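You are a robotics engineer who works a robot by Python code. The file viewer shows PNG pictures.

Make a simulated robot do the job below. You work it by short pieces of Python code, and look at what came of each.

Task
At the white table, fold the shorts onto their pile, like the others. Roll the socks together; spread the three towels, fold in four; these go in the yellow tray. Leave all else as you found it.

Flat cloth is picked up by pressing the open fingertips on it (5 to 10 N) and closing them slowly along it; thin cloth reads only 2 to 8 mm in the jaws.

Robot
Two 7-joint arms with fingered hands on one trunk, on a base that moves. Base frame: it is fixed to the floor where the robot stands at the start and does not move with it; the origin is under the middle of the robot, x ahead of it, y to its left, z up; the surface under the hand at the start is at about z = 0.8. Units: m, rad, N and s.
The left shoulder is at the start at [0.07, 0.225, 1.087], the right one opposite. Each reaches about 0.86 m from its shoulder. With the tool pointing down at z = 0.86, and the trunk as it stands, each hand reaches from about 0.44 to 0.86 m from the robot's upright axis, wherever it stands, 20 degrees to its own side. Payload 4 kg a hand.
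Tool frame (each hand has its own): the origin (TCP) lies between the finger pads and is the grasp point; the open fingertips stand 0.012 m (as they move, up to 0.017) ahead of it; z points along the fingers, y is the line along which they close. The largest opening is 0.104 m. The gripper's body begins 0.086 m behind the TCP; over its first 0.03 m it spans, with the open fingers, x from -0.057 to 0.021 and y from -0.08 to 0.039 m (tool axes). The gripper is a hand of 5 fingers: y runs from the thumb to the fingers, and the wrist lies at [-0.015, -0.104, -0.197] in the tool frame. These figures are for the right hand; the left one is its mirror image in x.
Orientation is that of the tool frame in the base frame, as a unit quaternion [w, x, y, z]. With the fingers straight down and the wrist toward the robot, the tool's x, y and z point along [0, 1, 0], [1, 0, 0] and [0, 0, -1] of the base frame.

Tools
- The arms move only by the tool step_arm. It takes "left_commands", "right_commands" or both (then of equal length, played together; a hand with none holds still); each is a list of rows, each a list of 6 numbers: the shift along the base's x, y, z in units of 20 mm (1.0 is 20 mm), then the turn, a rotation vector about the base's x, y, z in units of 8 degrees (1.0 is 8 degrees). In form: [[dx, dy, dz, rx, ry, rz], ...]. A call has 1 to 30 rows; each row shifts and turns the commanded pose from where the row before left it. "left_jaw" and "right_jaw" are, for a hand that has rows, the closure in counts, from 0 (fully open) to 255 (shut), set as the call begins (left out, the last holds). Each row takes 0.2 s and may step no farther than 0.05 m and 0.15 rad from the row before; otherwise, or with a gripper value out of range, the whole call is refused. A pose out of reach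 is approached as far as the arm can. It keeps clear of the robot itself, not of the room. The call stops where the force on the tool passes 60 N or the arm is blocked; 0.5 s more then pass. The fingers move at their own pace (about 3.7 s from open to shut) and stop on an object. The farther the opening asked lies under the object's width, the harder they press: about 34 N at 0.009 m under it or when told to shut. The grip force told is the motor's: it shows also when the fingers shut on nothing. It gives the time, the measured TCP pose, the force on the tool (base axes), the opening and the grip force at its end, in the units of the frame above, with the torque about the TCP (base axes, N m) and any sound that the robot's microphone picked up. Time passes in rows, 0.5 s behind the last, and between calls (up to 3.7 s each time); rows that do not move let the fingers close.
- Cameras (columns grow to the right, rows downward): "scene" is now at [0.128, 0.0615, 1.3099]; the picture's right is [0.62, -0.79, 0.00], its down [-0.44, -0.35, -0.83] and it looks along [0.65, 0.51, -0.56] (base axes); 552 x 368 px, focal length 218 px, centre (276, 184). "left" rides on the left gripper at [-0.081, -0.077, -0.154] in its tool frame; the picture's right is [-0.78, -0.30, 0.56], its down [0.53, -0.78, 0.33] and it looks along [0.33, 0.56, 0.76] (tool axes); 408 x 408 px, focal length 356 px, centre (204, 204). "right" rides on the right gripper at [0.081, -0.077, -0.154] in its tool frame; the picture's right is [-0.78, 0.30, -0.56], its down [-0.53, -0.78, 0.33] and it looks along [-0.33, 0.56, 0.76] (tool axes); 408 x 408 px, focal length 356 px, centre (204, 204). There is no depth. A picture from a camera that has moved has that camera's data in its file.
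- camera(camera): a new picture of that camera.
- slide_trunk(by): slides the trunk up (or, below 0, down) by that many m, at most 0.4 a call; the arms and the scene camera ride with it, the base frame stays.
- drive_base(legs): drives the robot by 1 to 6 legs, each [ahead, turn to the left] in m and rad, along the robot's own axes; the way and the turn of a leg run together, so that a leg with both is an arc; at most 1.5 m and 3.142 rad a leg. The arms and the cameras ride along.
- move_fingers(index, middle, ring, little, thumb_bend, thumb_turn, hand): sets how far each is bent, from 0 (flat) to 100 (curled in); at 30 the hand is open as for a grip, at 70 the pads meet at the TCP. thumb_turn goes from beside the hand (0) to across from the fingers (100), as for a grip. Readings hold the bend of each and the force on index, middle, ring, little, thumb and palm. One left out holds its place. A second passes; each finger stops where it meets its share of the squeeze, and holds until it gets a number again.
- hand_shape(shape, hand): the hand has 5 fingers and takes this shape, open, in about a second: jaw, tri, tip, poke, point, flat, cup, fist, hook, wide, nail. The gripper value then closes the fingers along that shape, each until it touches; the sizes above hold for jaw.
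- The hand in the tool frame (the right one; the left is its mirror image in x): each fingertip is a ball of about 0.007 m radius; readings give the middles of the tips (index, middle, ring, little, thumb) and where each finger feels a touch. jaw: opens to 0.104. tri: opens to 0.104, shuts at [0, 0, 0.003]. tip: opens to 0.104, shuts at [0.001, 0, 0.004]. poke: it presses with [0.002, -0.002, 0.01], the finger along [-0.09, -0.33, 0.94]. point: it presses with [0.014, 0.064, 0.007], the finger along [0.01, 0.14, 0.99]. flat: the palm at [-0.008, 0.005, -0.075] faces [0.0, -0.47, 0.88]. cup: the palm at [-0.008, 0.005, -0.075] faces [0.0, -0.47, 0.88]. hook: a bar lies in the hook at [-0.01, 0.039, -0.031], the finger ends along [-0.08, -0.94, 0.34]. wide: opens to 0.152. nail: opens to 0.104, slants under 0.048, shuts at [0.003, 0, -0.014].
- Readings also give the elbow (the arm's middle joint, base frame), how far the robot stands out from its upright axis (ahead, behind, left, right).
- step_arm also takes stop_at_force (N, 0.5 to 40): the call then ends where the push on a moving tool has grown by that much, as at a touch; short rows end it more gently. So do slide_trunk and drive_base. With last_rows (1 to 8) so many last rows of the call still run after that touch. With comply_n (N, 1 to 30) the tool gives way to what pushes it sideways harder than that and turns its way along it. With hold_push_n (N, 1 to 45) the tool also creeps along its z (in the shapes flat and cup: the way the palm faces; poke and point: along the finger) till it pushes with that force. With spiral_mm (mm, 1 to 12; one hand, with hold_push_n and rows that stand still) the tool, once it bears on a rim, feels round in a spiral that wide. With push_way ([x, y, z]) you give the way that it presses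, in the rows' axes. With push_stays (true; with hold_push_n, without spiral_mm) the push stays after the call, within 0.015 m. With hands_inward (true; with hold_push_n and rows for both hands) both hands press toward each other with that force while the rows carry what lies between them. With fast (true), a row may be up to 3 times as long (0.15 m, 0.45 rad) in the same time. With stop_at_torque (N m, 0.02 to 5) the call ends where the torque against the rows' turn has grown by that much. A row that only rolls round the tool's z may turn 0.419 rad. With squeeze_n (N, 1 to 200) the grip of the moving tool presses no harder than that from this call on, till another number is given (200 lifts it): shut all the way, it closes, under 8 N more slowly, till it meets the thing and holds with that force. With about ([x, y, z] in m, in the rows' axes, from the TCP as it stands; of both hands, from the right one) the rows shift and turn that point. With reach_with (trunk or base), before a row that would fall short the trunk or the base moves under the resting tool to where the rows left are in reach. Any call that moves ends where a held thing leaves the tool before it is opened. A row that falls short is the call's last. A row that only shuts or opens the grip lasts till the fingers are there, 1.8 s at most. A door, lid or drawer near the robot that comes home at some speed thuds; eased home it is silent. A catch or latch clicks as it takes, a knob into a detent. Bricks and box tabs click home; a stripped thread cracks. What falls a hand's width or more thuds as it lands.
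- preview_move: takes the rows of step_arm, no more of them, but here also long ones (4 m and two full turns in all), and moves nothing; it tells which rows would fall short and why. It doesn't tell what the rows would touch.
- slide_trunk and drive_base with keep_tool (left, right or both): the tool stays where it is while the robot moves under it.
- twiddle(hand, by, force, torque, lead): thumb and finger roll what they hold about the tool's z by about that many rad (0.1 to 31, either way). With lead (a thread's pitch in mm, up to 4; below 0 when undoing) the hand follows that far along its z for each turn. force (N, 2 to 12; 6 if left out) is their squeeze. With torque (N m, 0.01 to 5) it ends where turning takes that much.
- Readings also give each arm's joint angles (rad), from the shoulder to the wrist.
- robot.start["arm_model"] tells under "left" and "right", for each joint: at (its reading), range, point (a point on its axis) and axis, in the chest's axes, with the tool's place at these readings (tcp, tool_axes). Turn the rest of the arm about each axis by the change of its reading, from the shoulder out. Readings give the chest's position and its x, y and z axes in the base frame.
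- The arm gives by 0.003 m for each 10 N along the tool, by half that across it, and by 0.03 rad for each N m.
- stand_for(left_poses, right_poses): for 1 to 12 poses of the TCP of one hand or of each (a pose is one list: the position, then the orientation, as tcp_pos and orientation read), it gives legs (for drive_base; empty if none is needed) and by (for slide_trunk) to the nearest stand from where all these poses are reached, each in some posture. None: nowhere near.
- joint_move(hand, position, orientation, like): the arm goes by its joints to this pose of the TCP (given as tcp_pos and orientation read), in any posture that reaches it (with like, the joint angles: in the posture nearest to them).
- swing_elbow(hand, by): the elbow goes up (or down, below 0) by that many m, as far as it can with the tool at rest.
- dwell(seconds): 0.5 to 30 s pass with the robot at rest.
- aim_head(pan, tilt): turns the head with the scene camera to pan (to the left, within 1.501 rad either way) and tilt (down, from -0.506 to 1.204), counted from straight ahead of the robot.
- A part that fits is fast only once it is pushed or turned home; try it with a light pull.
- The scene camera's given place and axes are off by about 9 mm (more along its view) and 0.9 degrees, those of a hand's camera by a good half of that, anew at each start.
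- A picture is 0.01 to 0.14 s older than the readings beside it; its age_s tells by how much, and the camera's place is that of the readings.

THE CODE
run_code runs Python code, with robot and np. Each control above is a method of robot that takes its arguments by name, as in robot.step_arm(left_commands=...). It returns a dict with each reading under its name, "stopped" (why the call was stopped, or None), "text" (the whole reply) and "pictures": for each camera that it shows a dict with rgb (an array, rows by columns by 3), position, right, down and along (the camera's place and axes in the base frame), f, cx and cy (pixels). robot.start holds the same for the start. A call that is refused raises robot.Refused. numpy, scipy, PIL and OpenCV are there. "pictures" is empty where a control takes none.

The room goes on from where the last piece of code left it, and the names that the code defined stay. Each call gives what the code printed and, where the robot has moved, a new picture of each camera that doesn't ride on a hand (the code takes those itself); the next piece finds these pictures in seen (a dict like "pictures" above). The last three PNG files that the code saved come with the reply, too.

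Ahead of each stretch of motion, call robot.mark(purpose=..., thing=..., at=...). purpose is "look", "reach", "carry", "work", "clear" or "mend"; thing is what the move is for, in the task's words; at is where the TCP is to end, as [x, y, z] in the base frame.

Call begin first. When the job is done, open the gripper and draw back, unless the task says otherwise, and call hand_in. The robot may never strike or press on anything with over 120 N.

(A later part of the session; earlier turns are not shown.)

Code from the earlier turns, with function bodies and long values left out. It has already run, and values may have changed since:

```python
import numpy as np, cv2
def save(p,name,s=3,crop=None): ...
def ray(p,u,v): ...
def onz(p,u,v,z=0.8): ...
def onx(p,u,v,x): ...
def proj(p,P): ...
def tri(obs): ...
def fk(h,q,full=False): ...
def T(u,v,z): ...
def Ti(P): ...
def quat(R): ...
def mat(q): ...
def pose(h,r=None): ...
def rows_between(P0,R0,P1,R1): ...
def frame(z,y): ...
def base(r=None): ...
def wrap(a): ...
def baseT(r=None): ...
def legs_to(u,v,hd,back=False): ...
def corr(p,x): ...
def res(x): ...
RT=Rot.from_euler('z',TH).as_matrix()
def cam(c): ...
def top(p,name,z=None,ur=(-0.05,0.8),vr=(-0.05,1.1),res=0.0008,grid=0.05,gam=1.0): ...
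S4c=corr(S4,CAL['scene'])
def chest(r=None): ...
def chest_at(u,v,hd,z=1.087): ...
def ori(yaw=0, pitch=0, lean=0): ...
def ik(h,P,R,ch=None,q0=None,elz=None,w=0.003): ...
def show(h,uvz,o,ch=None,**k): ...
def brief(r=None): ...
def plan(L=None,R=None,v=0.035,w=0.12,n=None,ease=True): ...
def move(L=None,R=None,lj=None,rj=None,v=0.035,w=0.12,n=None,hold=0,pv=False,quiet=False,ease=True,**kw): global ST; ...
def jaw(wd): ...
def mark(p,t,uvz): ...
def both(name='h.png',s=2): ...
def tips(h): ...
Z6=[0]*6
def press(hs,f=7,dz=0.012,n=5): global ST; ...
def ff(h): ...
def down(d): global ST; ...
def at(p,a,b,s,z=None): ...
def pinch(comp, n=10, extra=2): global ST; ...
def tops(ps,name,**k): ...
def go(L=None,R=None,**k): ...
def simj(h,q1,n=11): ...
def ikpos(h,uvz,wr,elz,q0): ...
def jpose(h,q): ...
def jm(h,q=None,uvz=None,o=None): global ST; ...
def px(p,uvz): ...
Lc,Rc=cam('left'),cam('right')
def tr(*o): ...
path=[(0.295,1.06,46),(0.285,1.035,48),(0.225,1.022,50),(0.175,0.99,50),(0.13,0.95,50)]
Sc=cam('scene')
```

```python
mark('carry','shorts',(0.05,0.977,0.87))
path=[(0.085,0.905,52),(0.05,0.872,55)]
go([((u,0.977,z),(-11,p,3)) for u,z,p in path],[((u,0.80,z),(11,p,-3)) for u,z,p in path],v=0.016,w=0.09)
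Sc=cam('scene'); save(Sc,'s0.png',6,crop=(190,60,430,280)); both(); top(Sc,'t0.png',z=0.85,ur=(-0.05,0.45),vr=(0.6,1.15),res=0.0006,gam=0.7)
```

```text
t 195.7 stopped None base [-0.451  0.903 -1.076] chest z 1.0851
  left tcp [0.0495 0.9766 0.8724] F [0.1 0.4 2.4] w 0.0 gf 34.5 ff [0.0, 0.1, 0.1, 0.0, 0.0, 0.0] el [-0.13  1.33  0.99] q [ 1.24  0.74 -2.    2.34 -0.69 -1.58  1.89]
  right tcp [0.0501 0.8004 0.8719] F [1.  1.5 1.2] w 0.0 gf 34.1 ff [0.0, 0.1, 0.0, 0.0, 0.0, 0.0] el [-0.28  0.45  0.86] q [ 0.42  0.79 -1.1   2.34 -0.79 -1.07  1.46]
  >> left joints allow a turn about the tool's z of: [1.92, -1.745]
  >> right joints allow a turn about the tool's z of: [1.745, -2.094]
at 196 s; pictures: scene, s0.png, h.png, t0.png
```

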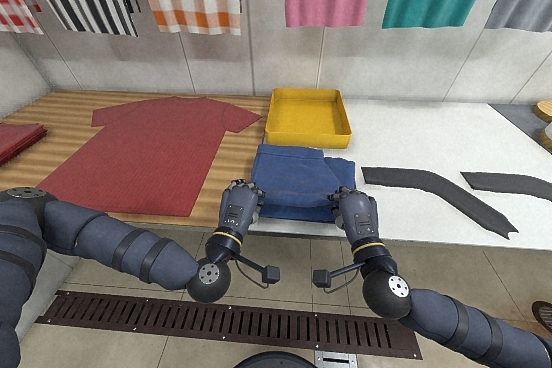

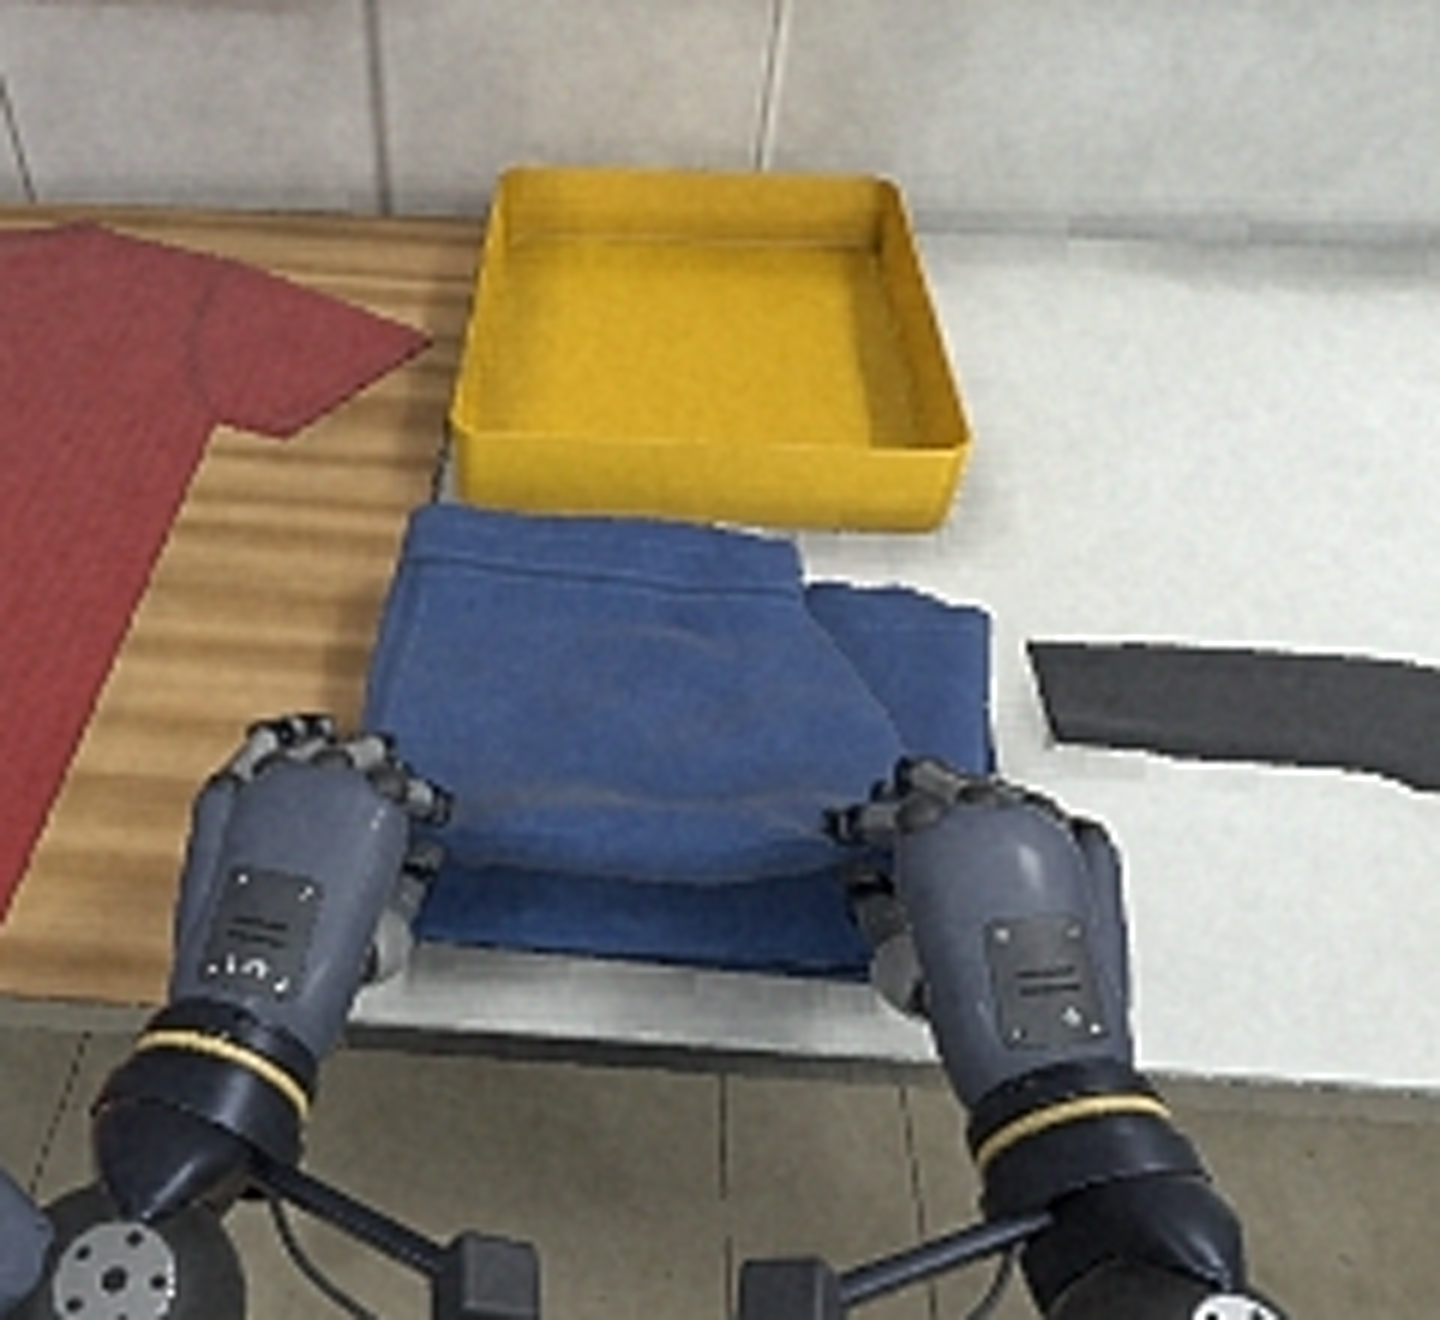

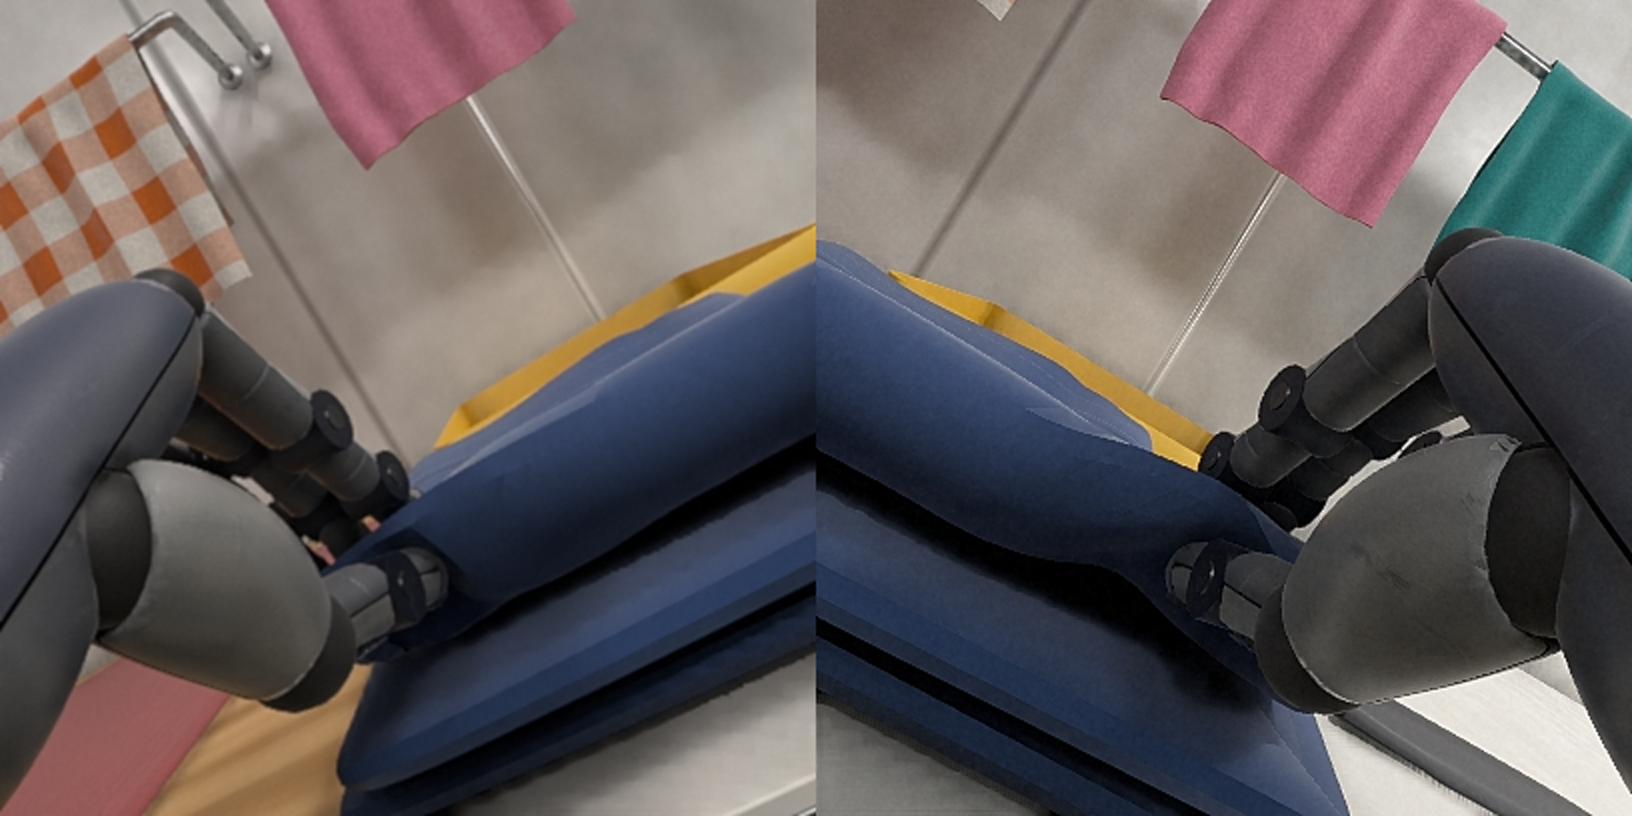

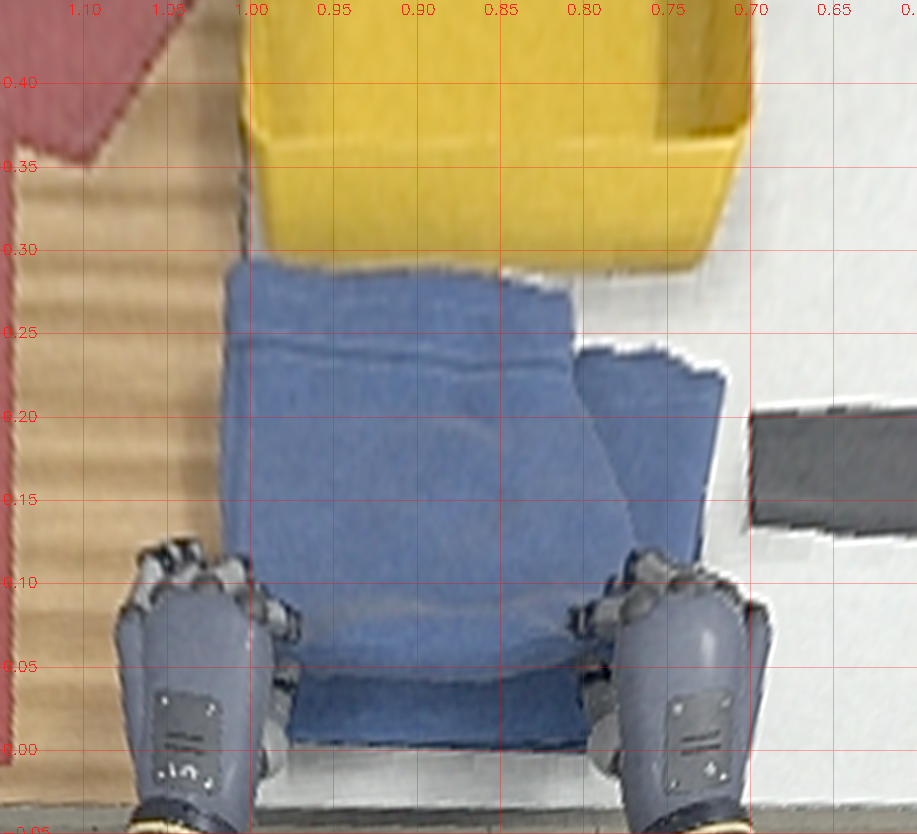

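```python
go([((0.044,0.977,0.864),None)],[((0.044,0.80,0.864),None)],v=0.01,quiet=True)
mark('clear','shorts',(0.0,0.98,0.95))
ST=robot.step_arm(left_commands=[Z6]*5,right_commands=[Z6]*5,left_jaw=jaw(0.035),right_jaw=jaw(0.035))
go([((0.005,0.985,0.868),(-11,50,3)),((0.0,1.02,0.92),(-11,25,3)),((0.04,1.10,0.98),(-10,5,0))],[((0.005,0.792,0.868),(11,50,-3)),((0.0,0.76,0.92),(11,25,-3)),((0.04,0.68,0.98),(10,5,0))],v=0.03,lj=jaw(0.05),rj=jaw(0.05))
Sc=cam('scene'); save(Sc,'s0.png',6,crop=(190,60,430,280)); both(); top(Sc,'t0.png',z=0.85,ur=(-0.05,0.45),vr=(0.6,1.15),res=0.0006,gam=0.7)
```

```text
NOT MOVED: left hand would fall short: row 3, 4, 5, 6, 7, 8, 9, 10 (row 3: joint 4 at its end (1 is at the shoulder); short by 0.004 m and 0.035 rad; another posture of the arm reaches the last pose; with reach_with the robot looks for a place from which the rows are in reach)
right hand would fall short: row 3, 4, 5, 6, 7, 8, 9 (row 3: joint 4 at its end (1 is at the shoulder); short by 0.004 m and 0.035 rad; another posture of the arm reaches the last pose; with reach_with the robot looks for a place from which the rows are in reach)
left fingertips at the last pose, as now bent (base frame): [[0.542, 1.3, 0.978], [0.547, 1.316, 0.978], [0.552, 1.332, 0.982], [0.557, 1.345, 0.994], [0.495, 1.322, 0.975]]
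right fingertips at the last pose, as now bent (base frame): [[0.482, 0.905, 0.978], [0.481, 0.888, 0.978], [0.482, 0.872, 0.981], [0.483, 0.856, 0.994], [0.431, 0.898, 0.974]]
Traceback (most recent call last):
  File "code66", line 5, in <module>
    go([((0.005,0.985,0.868),(-11,50,3)),((0.0,1.02,0.92),(-11,25,3)),((0.04,1.10,0.98),(-10,5,0))],[((0.005,0.792,0.868),(11,50,-3)),((0.0,0.76,0.92),(11,25,-3)),((0.04,0.68,0.98),(10,5,0))],v=0.03,lj=jaw(0.05),rj=jaw(0.05))
    ~~^^^^^^^^^^^^^^^^^^^^^^^^^^^^^^^^^^^^^^^^^^^^^^^^^^^^^^^^^^^^^^^^^^^^^^^^^^^^^^^^^^^^^^^^^^^^^^^^^^^^^^^^^^^^^^^^^^^^^^^^^^^^^^^^^^^^^^^^^^^^^^^^^^^^^^^^^^^^^^^^^^^^^^^^^^^^^^^^^^^^^^^^^^^^^^^^^^^^^^^^^^^^^^^^^^^^^^^^^^^
  File "code44", line 17, in go
    print('NOT MOVED:',t); raise RuntimeError('short')
                           ^^^^^^^^^^^^^^^^^^^^^^^^^^^
RuntimeError: short
at 199 s; pictures: scene
```

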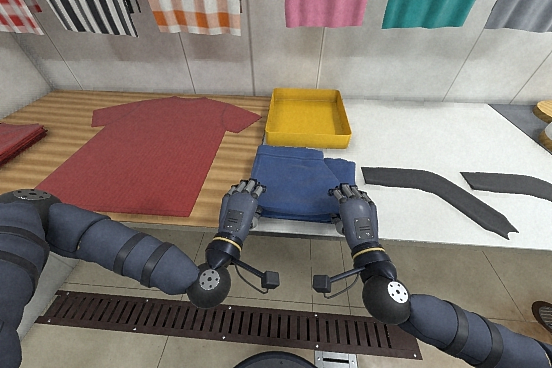

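```python
go([((0.012,0.99,0.865),(-11,42,3)),((0.02,1.05,0.90),(-8,20,3)),((0.09,1.10,0.96),(-5,5,0))],[((0.012,0.787,0.865),(11,42,-3)),((0.02,0.73,0.90),(8,20,-3)),((0.09,0.68,0.96),(5,5,0))],v=0.03,lj=jaw(0.05),rj=jaw(0.05))
Sc=cam('scene'); save(Sc,'s0.png',6,crop=(190,60,430,280)); both(); top(Sc,'t0.png',z=0.85,ur=(-0.05,0.45),vr=(0.6,1.15),res=0.0006,gam=0.7)
```

```text
NOT MOVED: left hand would fall short: row 4, 5, 6 (row 4: joint 4 at its end (1 is at the shoulder); short by 0.016 m and 0.087 rad; another posture of the arm reaches the last pose; with reach_with the robot looks for a place from which the rows are in reach)
right hand would fall short: row 5 (row 5: joint 4 at its end (1 is at the shoulder); short by 0.025 m and 0.122 rad; another posture of the arm reaches the last pose; with reach_with the robot looks for a place from which the rows are in reach)
left fingertips at the last pose, as now bent (base frame): [[0.592, 1.295, 0.958], [0.596, 1.311, 0.958], [0.6, 1.327, 0.962], [0.604, 1.341, 0.974], [0.544, 1.313, 0.955]]
right fingertips at the last pose, as now bent (base frame): [[0.532, 0.896, 0.958], [0.53, 0.879, 0.958], [0.529, 0.863, 0.961], [0.529, 0.847, 0.974], [0.481, 0.893, 0.954]]
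Traceback (most recent call last):
  File "code67", line 2, in <module>
    go([((0.012,0.99,0.865),(-11,42,3)),((0.02,1.05,0.90),(-8,20,3)),((0.09,1.10,0.96),(-5,5,0))],[((0.012,0.787,0.865),(11,42,-3)),((0.02,0.73,0.90),(8,20,-3)),((0.09,0.68,0.96),(5,5,0))],v=0.03,lj=jaw(0.05),rj=jaw(0.05))
    ~~^^^^^^^^^^^^^^^^^^^^^^^^^^^^^^^^^^^^^^^^^^^^^^^^^^^^^^^^^^^^^^^^^^^^^^^^^^^^^^^^^^^^^^^^^^^^^^^^^^^^^^^^^^^^^^^^^^^^^^^^^^^^^^^^^^^^^^^^^^^^^^^^^^^^^^^^^^^^^^^^^^^^^^^^^^^^^^^^^^^^^^^^^^^^^^^^^^^^^^^^^^^^^^^^^^^^^^^^
  File "code44", line 17, in go
    print('NOT MOVED:',t); raise RuntimeError('short')
                           ^^^^^^^^^^^^^^^^^^^^^^^^^^^
RuntimeError: short
at 199 s; pictures: scene
```

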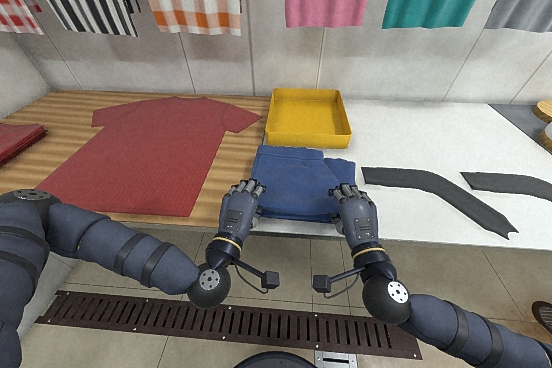

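```python
ST=robot.drive_base(legs=[[-0.07,0]]); brief()
go([((0.0,1.04,0.91),(-15,25,0)),((0.06,1.09,0.96),(-25,5,0))],[((0.0,0.74,0.91),(12,25,0)),((0.04,0.70,0.96),(15,5,0))],v=0.035,lj=jaw(0.045),rj=jaw(0.045))
Sc=cam('scene'); save(Sc,'s0.png',6,crop=(190,60,430,280)); both(); top(Sc,'t0.png',z=0.85,ur=(-0.05,0.45),vr=(0.6,1.15),res=0.0006,gam=0.7)
```

```text
t 200.8 stopped None base [-0.52   0.904 -1.076] chest z 1.0856
  left tcp [-0.0241  0.9784  0.8625] F [-0.8 -1.4  1.2] w 0.0347 gf 0.1 ff [0.0, 0.1, 0.0, 0.1, 0.1, 0.1] el [-0.2   1.33  0.99] q [ 1.22  0.73 -2.02  2.33 -0.72 -1.6   1.9 ]
  right tcp [-0.024   0.8009  0.8636] F [3.6 2.6 1.9] w 0.0353 gf 0.1 ff [0.0, 0.1, 0.0, 0.0, 0.0, 0.0] el [-0.36  0.45  0.86] q [ 0.39  0.79 -1.1   2.33 -0.83 -1.06  1.48]
t 203.2 stopped None base [-0.52   0.904 -1.076] chest z 1.0858
  left tcp [0.0596 1.0905 0.961 ] F [-0.2 -0.4 -0.7] w 0.0431 gf 0.0 ff [0.0, 0.1, 0.0, 0.0, 0.0, 0.0] el [-0.26  1.39  1.16] q [ 2.03  0.98 -1.93  1.93  1.39 -0.87  0.64]
  right tcp [0.039  0.6994 0.9608] F [0.2 0.5 2.9] w 0.0443 gf 0.0 ff [0.2, 0.0, 0.0, 0.1, 0.0, 0.1] el [-0.25  0.42  1.02] q [ 1.22  0.9  -0.91  2.02  1.04 -1.44  0.68]
  >> left joints allow a turn about the tool's z of: [3.142, -2.967]
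  >> right joints allow a turn about the tool's z of: [2.443, -3.316]
at 203 s; pictures: scene, s0.png, h.png, t0.png
```

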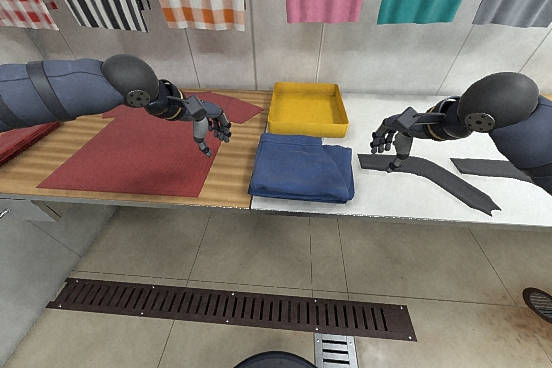

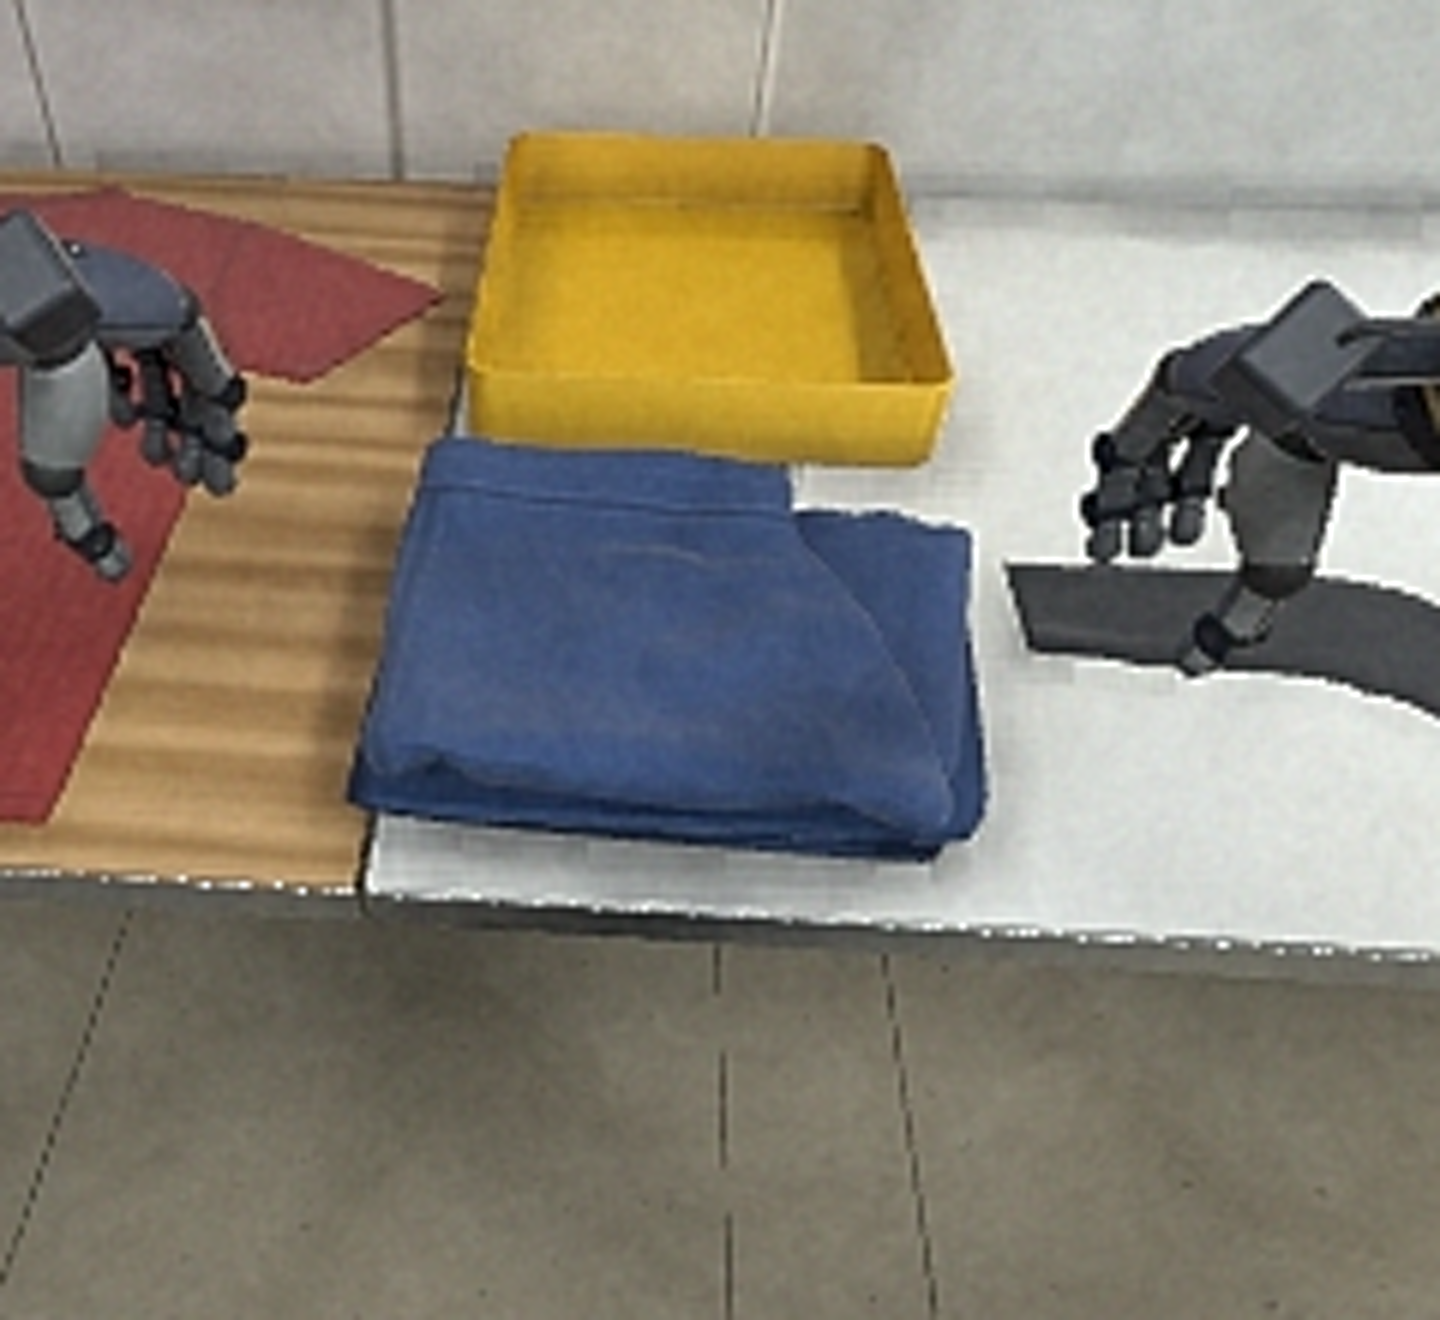

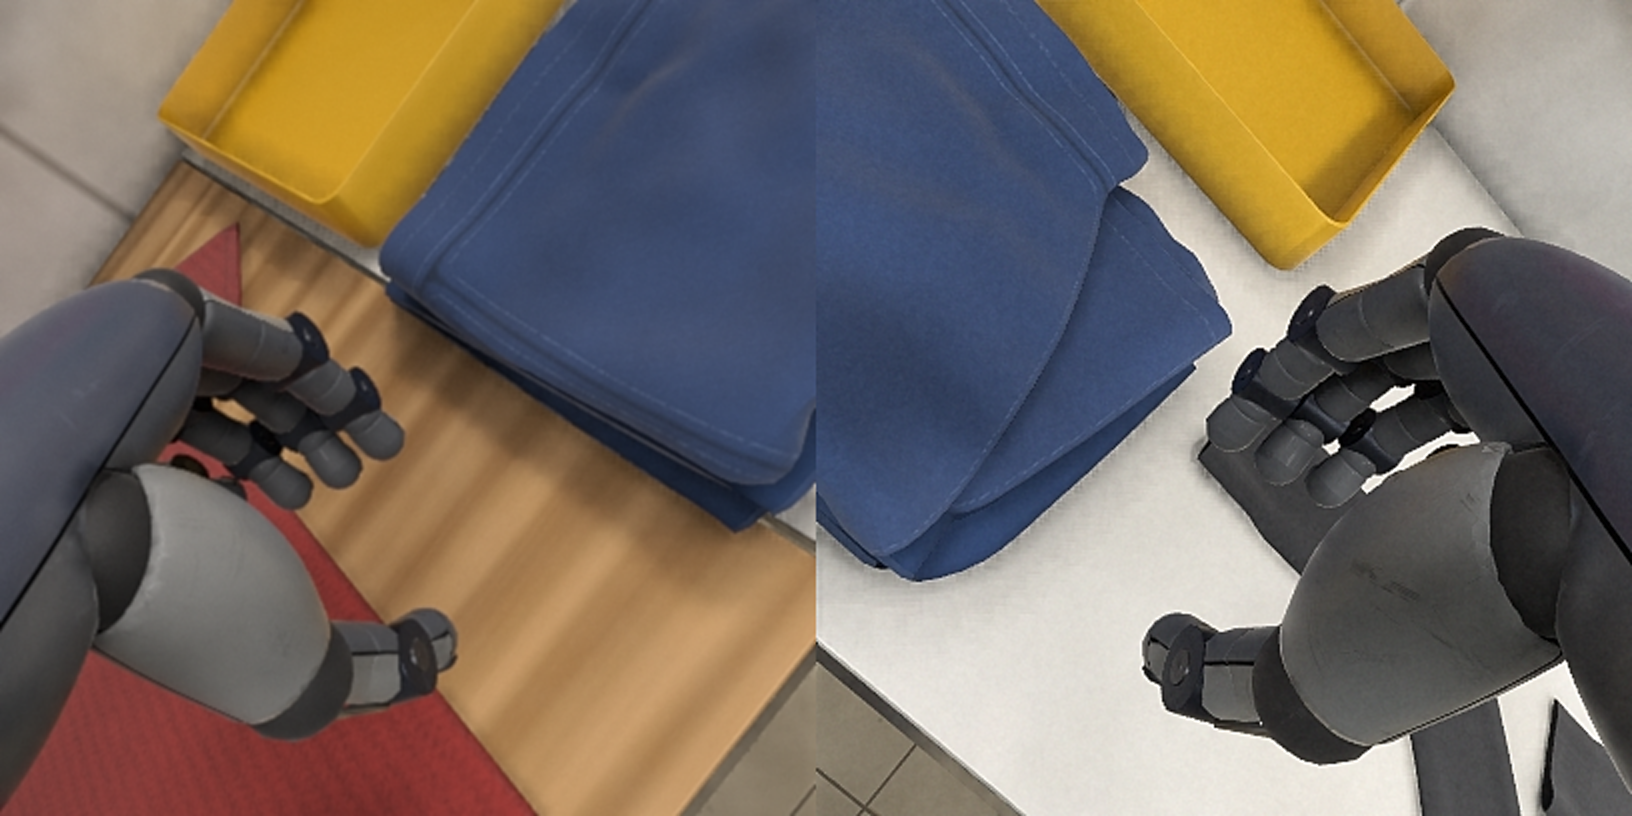

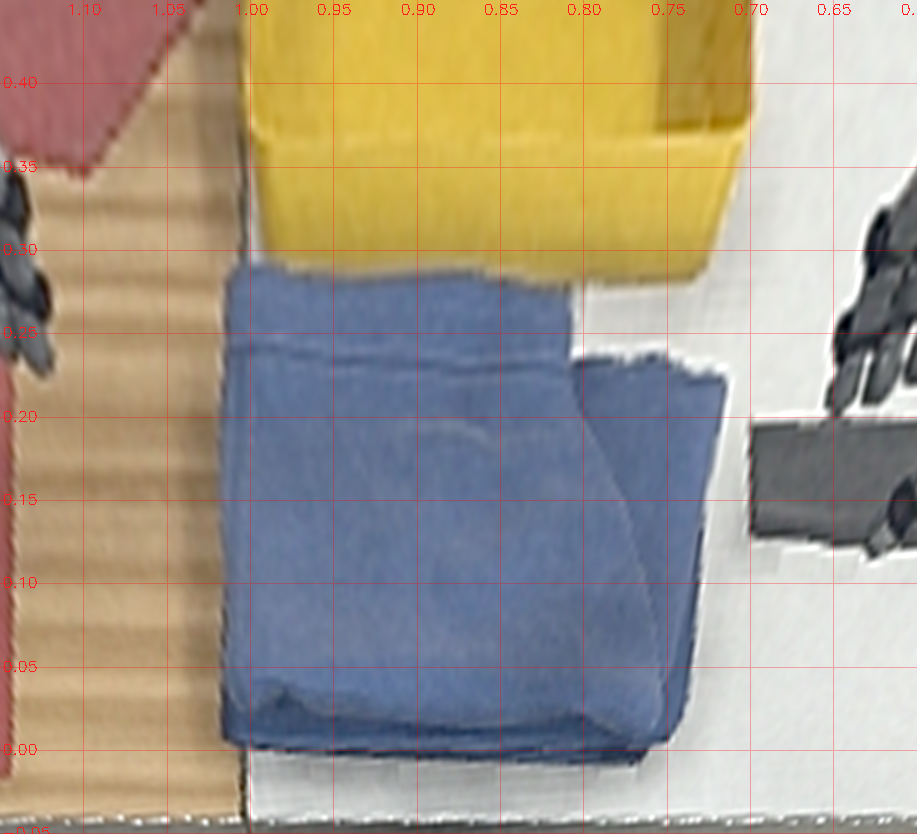

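```python
p=cam('scene'); save(p,'s.png',2)
brief()
```

```text
t 203.2 stopped None base [-0.52   0.904 -1.076] chest z 1.0858
  left tcp [0.0596 1.0905 0.961 ] F [-0.2 -0.4 -0.7] w 0.0431 gf 0.0 ff [0.0, 0.1, 0.0, 0.0, 0.0, 0.0] el [-0.26  1.39  1.16] q [ 2.03  0.98 -1.93  1.93  1.39 -0.87  0.64]
  right tcp [0.039  0.6994 0.9608] F [0.2 0.5 2.9] w 0.0443 gf 0.0 ff [0.2, 0.0, 0.0, 0.1, 0.0, 0.1] el [-0.25  0.42  1.02] q [ 1.22  0.9  -0.91  2.02  1.04 -1.44  0.68]
  >> left joints allow a turn about the tool's z of: [3.142, -2.967]
  >> right joints allow a turn about the tool's z of: [2.443, -3.316]
at 203 s; pictures: s.png
```

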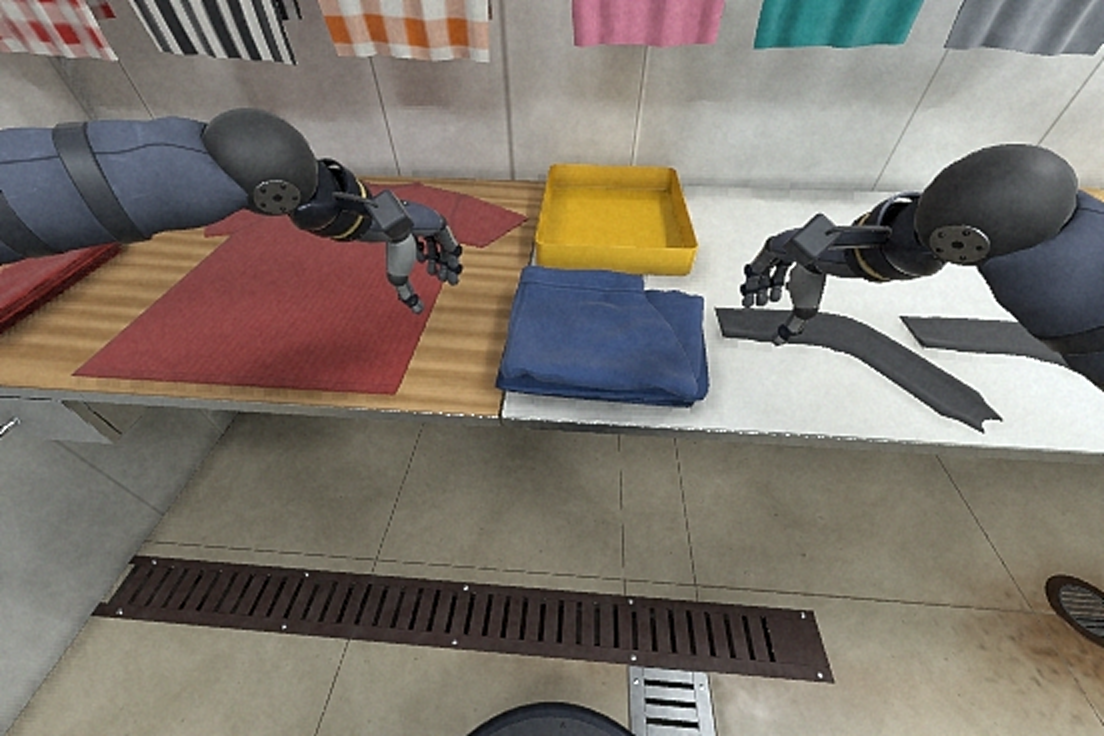

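```python
for st in [(-0.42,0.27,0),(-0.38,0.27,0),(-0.40,0.22,10)]:
    ch=chest_at(*st); print(st)
    show('left',(0.22,0.51,0.81),(-90,0,0),ch); show('left',(0.22,0.20,0.81),(-90,0,0),ch); show('left',(0.22,0.36,0.99),(-90,0,0),ch)
    show('right',(0.065,0.377,0.81),(33.5,0,0),ch); show('right',(0.065,0.067,0.81),(33.5,0,0),ch)
    show('right',(0.09,0.083,0.82),(33.5,50,0),ch); show('right',(0.148,0.12,0.81),(33.5,-30,0),ch)
    show('right',(0.22,0.16,0.81),(62,-30,0),ch); show('right',(0.22,0.16,0.82),(62,50,0),ch)
    show('right',(0.22,0.255,0.81),(90,-30,0),ch); show('right',(0.22,0.255,0.82),(90,50,0),ch)
```

```text
(-0.42, 0.27, 0)
left (0.22, 0.51, 0.81) (-90, 0, 0) q [ 1.15  0.5  -0.78  0.82  1.55 -1.6  -1.39] err 0.000 elb [-0.07  0.64  0.98] wr [0.23 0.61 1.01]
left (0.22, 0.2, 0.81) (-90, 0, 0) q [ 1.24 -0.07 -0.91  0.64  1.38 -1.33 -1.06] err 0.000 elb [-0.04  0.46  0.99] wr [0.23 0.3  1.01]
left (0.22, 0.36, 0.99) (-90, 0, 0) q [ 1.44  0.27 -0.8   0.9   1.55 -1.7  -0.96] err 0.000 elb [-0.03  0.57  1.06] wr [0.23 0.46 1.19]
right (0.065, 0.377, 0.81) (33.5, 0, 0) q [ 1.15  0.19 -1.37  1.78  0.67 -1.37  0.93] err 0.000 elb [-0.05  0.    0.96] wr [-0.01  0.31  1.01]
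right (0.065, 0.067, 0.81) (33.5, 0, 0) q [ 1.06  1.13 -1.24  2.12  1.05 -0.97  0.46] err 0.000 elb [-0.21 -0.24  1.01] wr [-0.01 -0.    1.01]
right (0.09, 0.083, 0.82) (33.5, 50, 0) q [-0.08  0.92 -0.35  2.08  0.43 -0.05  0.38] err 0.000 elb [-0.35 -0.21  0.88] wr [-0.08 -0.05  0.87]
right (0.148, 0.12, 0.81) (33.5, -30, 0) q [ 1.26  0.5  -1.23  1.37  1.23 -1.58  0.22] err 0.000 elb [-0.06 -0.1   1.  ] wr [0.16 0.11 1.03]
right (0.22, 0.16, 0.81) (62, -30, 0) q [ 1.32  0.18 -1.18  0.84  1.22 -1.55 -0.49] err 0.000 elb [-0.03  0.    1.01] wr [0.24 0.16 1.03]
right (0.22, 0.16, 0.82) (62, 50, 0) q [ 0.52  0.3  -0.15  1.29  1.74 -1.05 -1.3 ] err 0.000 elb [-0.18 -0.05  0.82] wr [ 0.13 -0.04  0.87]
right (0.22, 0.255, 0.81) (90, -30, 0) q [ 1.36 -0.11 -1.15  0.55  1.18 -1.55 -0.96] err 0.000 elb [-0.03  0.1   1.03] wr [0.23 0.26 1.03]
right (0.22, 0.255, 0.82) (90, 50, 0) q [ 0.95  0.09 -0.28  0.57  1.81 -1.49 -1.64] err 0.000 elb [-0.07  0.02  0.91] wr [0.23 0.04 0.87]
(-0.38, 0.27, 0)
left (0.22, 0.51, 0.81) (-90, 0, 0) q [ 1.05  0.63 -0.79  1.12  1.62 -1.56 -1.25] err 0.000 elb [-0.07  0.68  0.96] wr [0.23 0.61 1.01]
left (0.22, 0.2, 0.81) (-90, 0, 0) q [ 1.16  0.07 -1.01  0.99  1.41 -1.3  -0.85] err 0.000 elb [-0.    0.5   0.97] wr [0.23 0.3  1.01]
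left (0.22, 0.36, 0.99) (-90, 0, 0) q [ 1.37  0.38 -0.81  1.17  1.61 -1.68 -0.81] err 0.000 elb [-0.    0.6   1.04] wr [0.23 0.46 1.19]
right (0.065, 0.377, 0.81) (33.5, 0, 0) q [ 1.12  0.19 -1.39  1.91  0.62 -1.45  1.02] err 0.000 elb [-0.01  0.    0.95] wr [-0.01  0.31  1.01]
right (0.065, 0.067, 0.81) (33.5, 0, 0) q [ 1.04  1.21 -1.27  2.26  0.99 -0.96  0.55] err 0.000 elb [-0.19 -0.26  1.02] wr [-0.01 -0.    1.01]
right (0.09, 0.083, 0.82) (33.5, 50, 0) q [-0.28  0.91 -0.22  2.19  0.41 -0.05  0.34] err 0.000 elb [-0.35 -0.21  0.88] wr [-0.08 -0.05  0.87]
right (0.148, 0.12, 0.81) (33.5, -30, 0) q [ 1.24  0.59 -1.25  1.57  1.25 -1.58  0.33] err 0.000 elb [-0.04 -0.12  1.  ] wr [0.16 0.11 1.03]
right (0.22, 0.16, 0.81) (62, -30, 0) q [ 1.29  0.31 -1.22  1.13  1.26 -1.57 -0.32] err 0.000 elb [-0.   -0.04  1.01] wr [0.24 0.16 1.03]
right (0.22, 0.16, 0.82) (62, 50, 0) q [ 0.39  0.34 -0.14  1.48  1.72 -1.02 -1.23] err 0.000 elb [-0.17 -0.06  0.81] wr [ 0.13 -0.04  0.87]
right (0.22, 0.255, 0.81) (90, -30, 0) q [ 1.32  0.05 -1.23  0.93  1.26 -1.58 -0.74] err 0.000 elb [0.01 0.05 1.01] wr [0.23 0.26 1.03]
right (0.22, 0.255, 0.82) (90, 50, 0) q [ 0.75  0.16 -0.3   0.95  1.82 -1.43 -1.48] err 0.000 elb [-0.07 -0.    0.86] wr [0.23 0.04 0.87]
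(-0.4, 0.22, 10)
left (0.22, 0.51, 0.81) (-90, 0, 0) q [ 1.28  0.25 -0.79  0.48  1.46 -1.65 -1.61] err 0.000 elb [-0.07  0.58  1.01] wr [0.23 0.61 1.01]
left (0.22, 0.2, 0.81) (-90, 0, 0) q [ 1.26 -0.22 -0.9   0.53  1.38 -1.37 -1.18] err 0.000 elb [-0.05  0.42  1.  ] wr [0.23 0.3  1.01]
left (0.22, 0.36, 0.99) (-90, 0, 0) q [ 1.49  0.09 -0.79  0.72  1.52 -1.74 -1.11] err 0.000 elb [-0.05  0.53  1.08] wr [0.23 0.46 1.19]
right (0.065, 0.377, 0.81) (33.5, 0, 0) q [ 1.12  0.24 -1.35  1.86  0.6  -1.48  1.08] err 0.000 elb [0.01 0.   0.95] wr [-0.01  0.31  1.01]
right (0.065, 0.067, 0.81) (33.5, 0, 0) q [ 1.02  1.31 -1.28  2.33  0.88 -0.98  0.75] err 0.000 elb [-0.15 -0.28  1.04] wr [-0.01 -0.    1.01]
right (0.09, 0.083, 0.82) (33.5, 50, 0) q [ 0.72  1.39 -1.57  2.26 -1.22 -0.77  2.26] err 0.000 elb [-0.18 -0.3   1.03] wr [-0.08 -0.05  0.87]
right (0.148, 0.12, 0.81) (33.5, -30, 0) q [ 1.22  0.7  -1.23  1.62  1.25 -1.58  0.44] err 0.000 elb [-0.01 -0.14  1.  ] wr [0.16 0.11 1.03]
right (0.22, 0.16, 0.81) (62, -30, 0) q [ 1.28  0.44 -1.21  1.19  1.26 -1.56 -0.23] err 0.000 elb [ 0.02 -0.06  1.01] wr [0.24 0.16 1.03]
right (0.22, 0.16, 0.82) (62, 50, 0) q [ 0.28  0.39 -0.03  1.58  1.68 -0.93 -1.18] err 0.000 elb [-0.17 -0.09  0.8 ] wr [ 0.13 -0.04  0.87]
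right (0.22, 0.255, 0.81) (90, -30, 0) q [ 1.31  0.16 -1.21  0.95  1.26 -1.57 -0.66] err 0.000 elb [0.03 0.03 1.01] wr [0.23 0.26 1.03]
right (0.22, 0.255, 0.82) (90, 50, 0) q [ 0.67  0.25 -0.22  1.06  1.82 -1.34 -1.43] err 0.000 elb [-0.07 -0.03  0.85] wr [0.23 0.04 0.87]
at 203 s; pictures: none, as the robot has not moved
```

```python
mark('reach','socks',(0.2,0.45,0.96))
lg=legs_to(-0.39,0.27,0); print(lg)
ST=robot.drive_base(legs=lg); brief()
p=cam('scene'); save(p,'s.png',2); top(p,'t.png',ur=(-0.05,0.45),vr=(-0.1,0.8),res=0.0008)
```

```text
[[0, -1.3491964150793414], [0.6472479291878503, 0], [0, 1.3679707640338261]]
t 213.5 stopped None base [-0.38   0.27   1.331] chest z 1.0843
  left tcp [0.1901 0.4817 0.9594] F [-1.5  0.3  0. ] w 0.0431 gf 0.0 ff [0.0, 0.0, 0.0, 0.1, 0.1, 0.1] el [-0.13  0.76  1.16] q [ 2.01  0.97 -1.93  1.9   1.4  -0.86  0.62]
  right tcp [0.1861 0.0911 0.9603] F [-1.8  0.5  3.6] w 0.0443 gf 0.1 ff [0.0, 0.0, 0.1, 0.1, 0.0, 0.0] el [-0.09 -0.19  1.02] q [ 1.21  0.89 -0.91  1.99  1.04 -1.42  0.65]
at 214 s; pictures: scene, s.png, t.png
```

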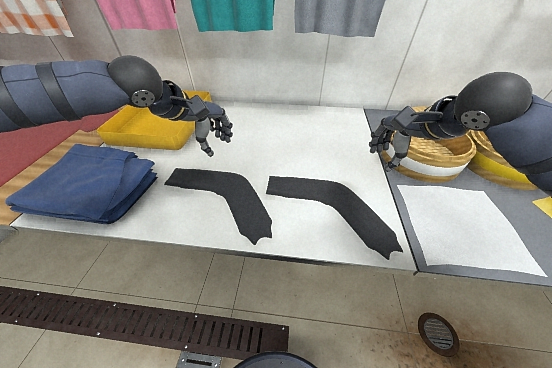

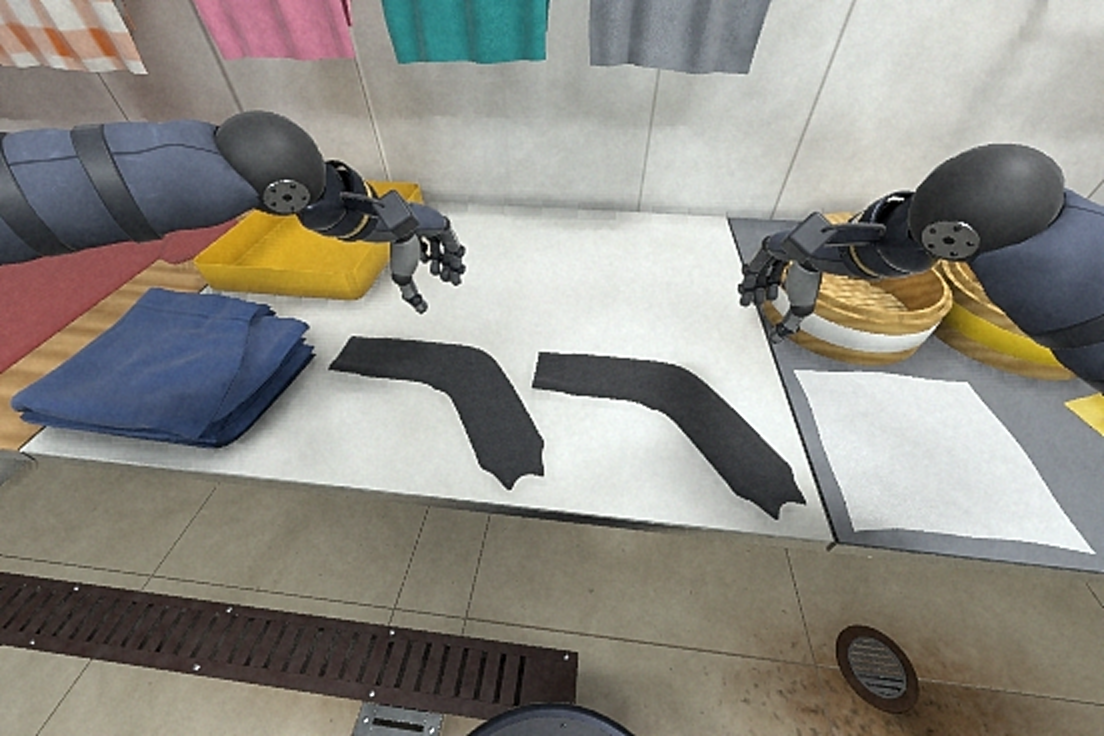

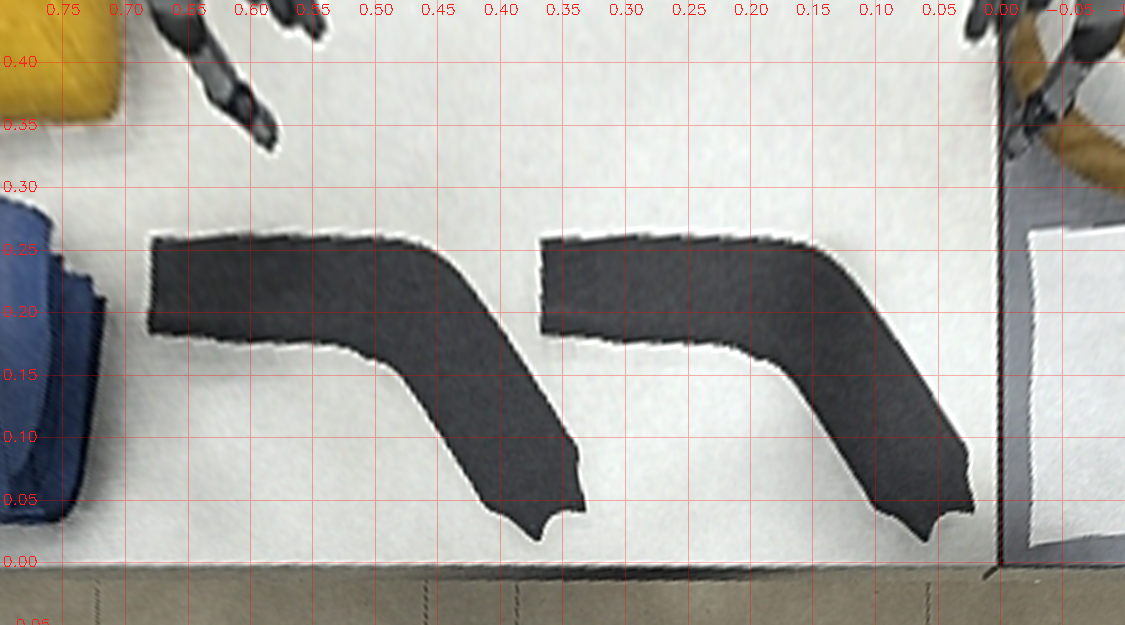

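```python
mark('reach','socks',(0.211,0.53,0.81))
go(L=[((0.205,0.52,0.90),(-72,1,0)),((0.211,0.53,0.823),(-90,0,0))],
   R=[((0.09,0.335,0.90),(30,1,0)),((0.074,0.383,0.823),(33.5,0,0))],v=0.04,w=0.13)
a,b=both('h.png',2); print(tips('left').round(3),tips('right').round(3))
```

```text
t 216.9 stopped None base [-0.38   0.27   1.331] chest z 1.0859
  left tcp [0.2121 0.5303 0.8235] F [ 0.1 -0.2 -1.2] w 0.0431 gf 0.0 ff [0.0, 0.0, 0.0, 0.0, 0.0, 0.1] el [-0.07  0.72  1.07] q [ 1.51  0.77 -1.68  1.13  2.24 -1.24 -1.39]
  right tcp [0.0755 0.3832 0.8242] F [-1.5 -0.5  2.7] w 0.0443 gf 0.1 ff [0.0, 0.0, 0.0, 0.0, 0.1, 0.1] el [-0.01  0.01  0.95] q [ 1.12  0.19 -1.33  1.9   0.64 -1.48  0.99]
  >> left joints allow a turn about the tool's z of: [1.571, -4.189]
  >> right joints allow a turn about the tool's z of: [2.094, -3.142]
[[0.207 0.501 0.819]
 [0.223 0.5   0.82 ]
 [0.239 0.5   0.823]
 [0.255 0.499 0.835]
 [0.212 0.561 0.821]] [[0.097 0.406 0.821]
 [0.106 0.39  0.82 ]
 [0.116 0.378 0.823]
 [0.126 0.365 0.837]
 [0.051 0.367 0.822]]
at 217 s; pictures: scene, h.png
```

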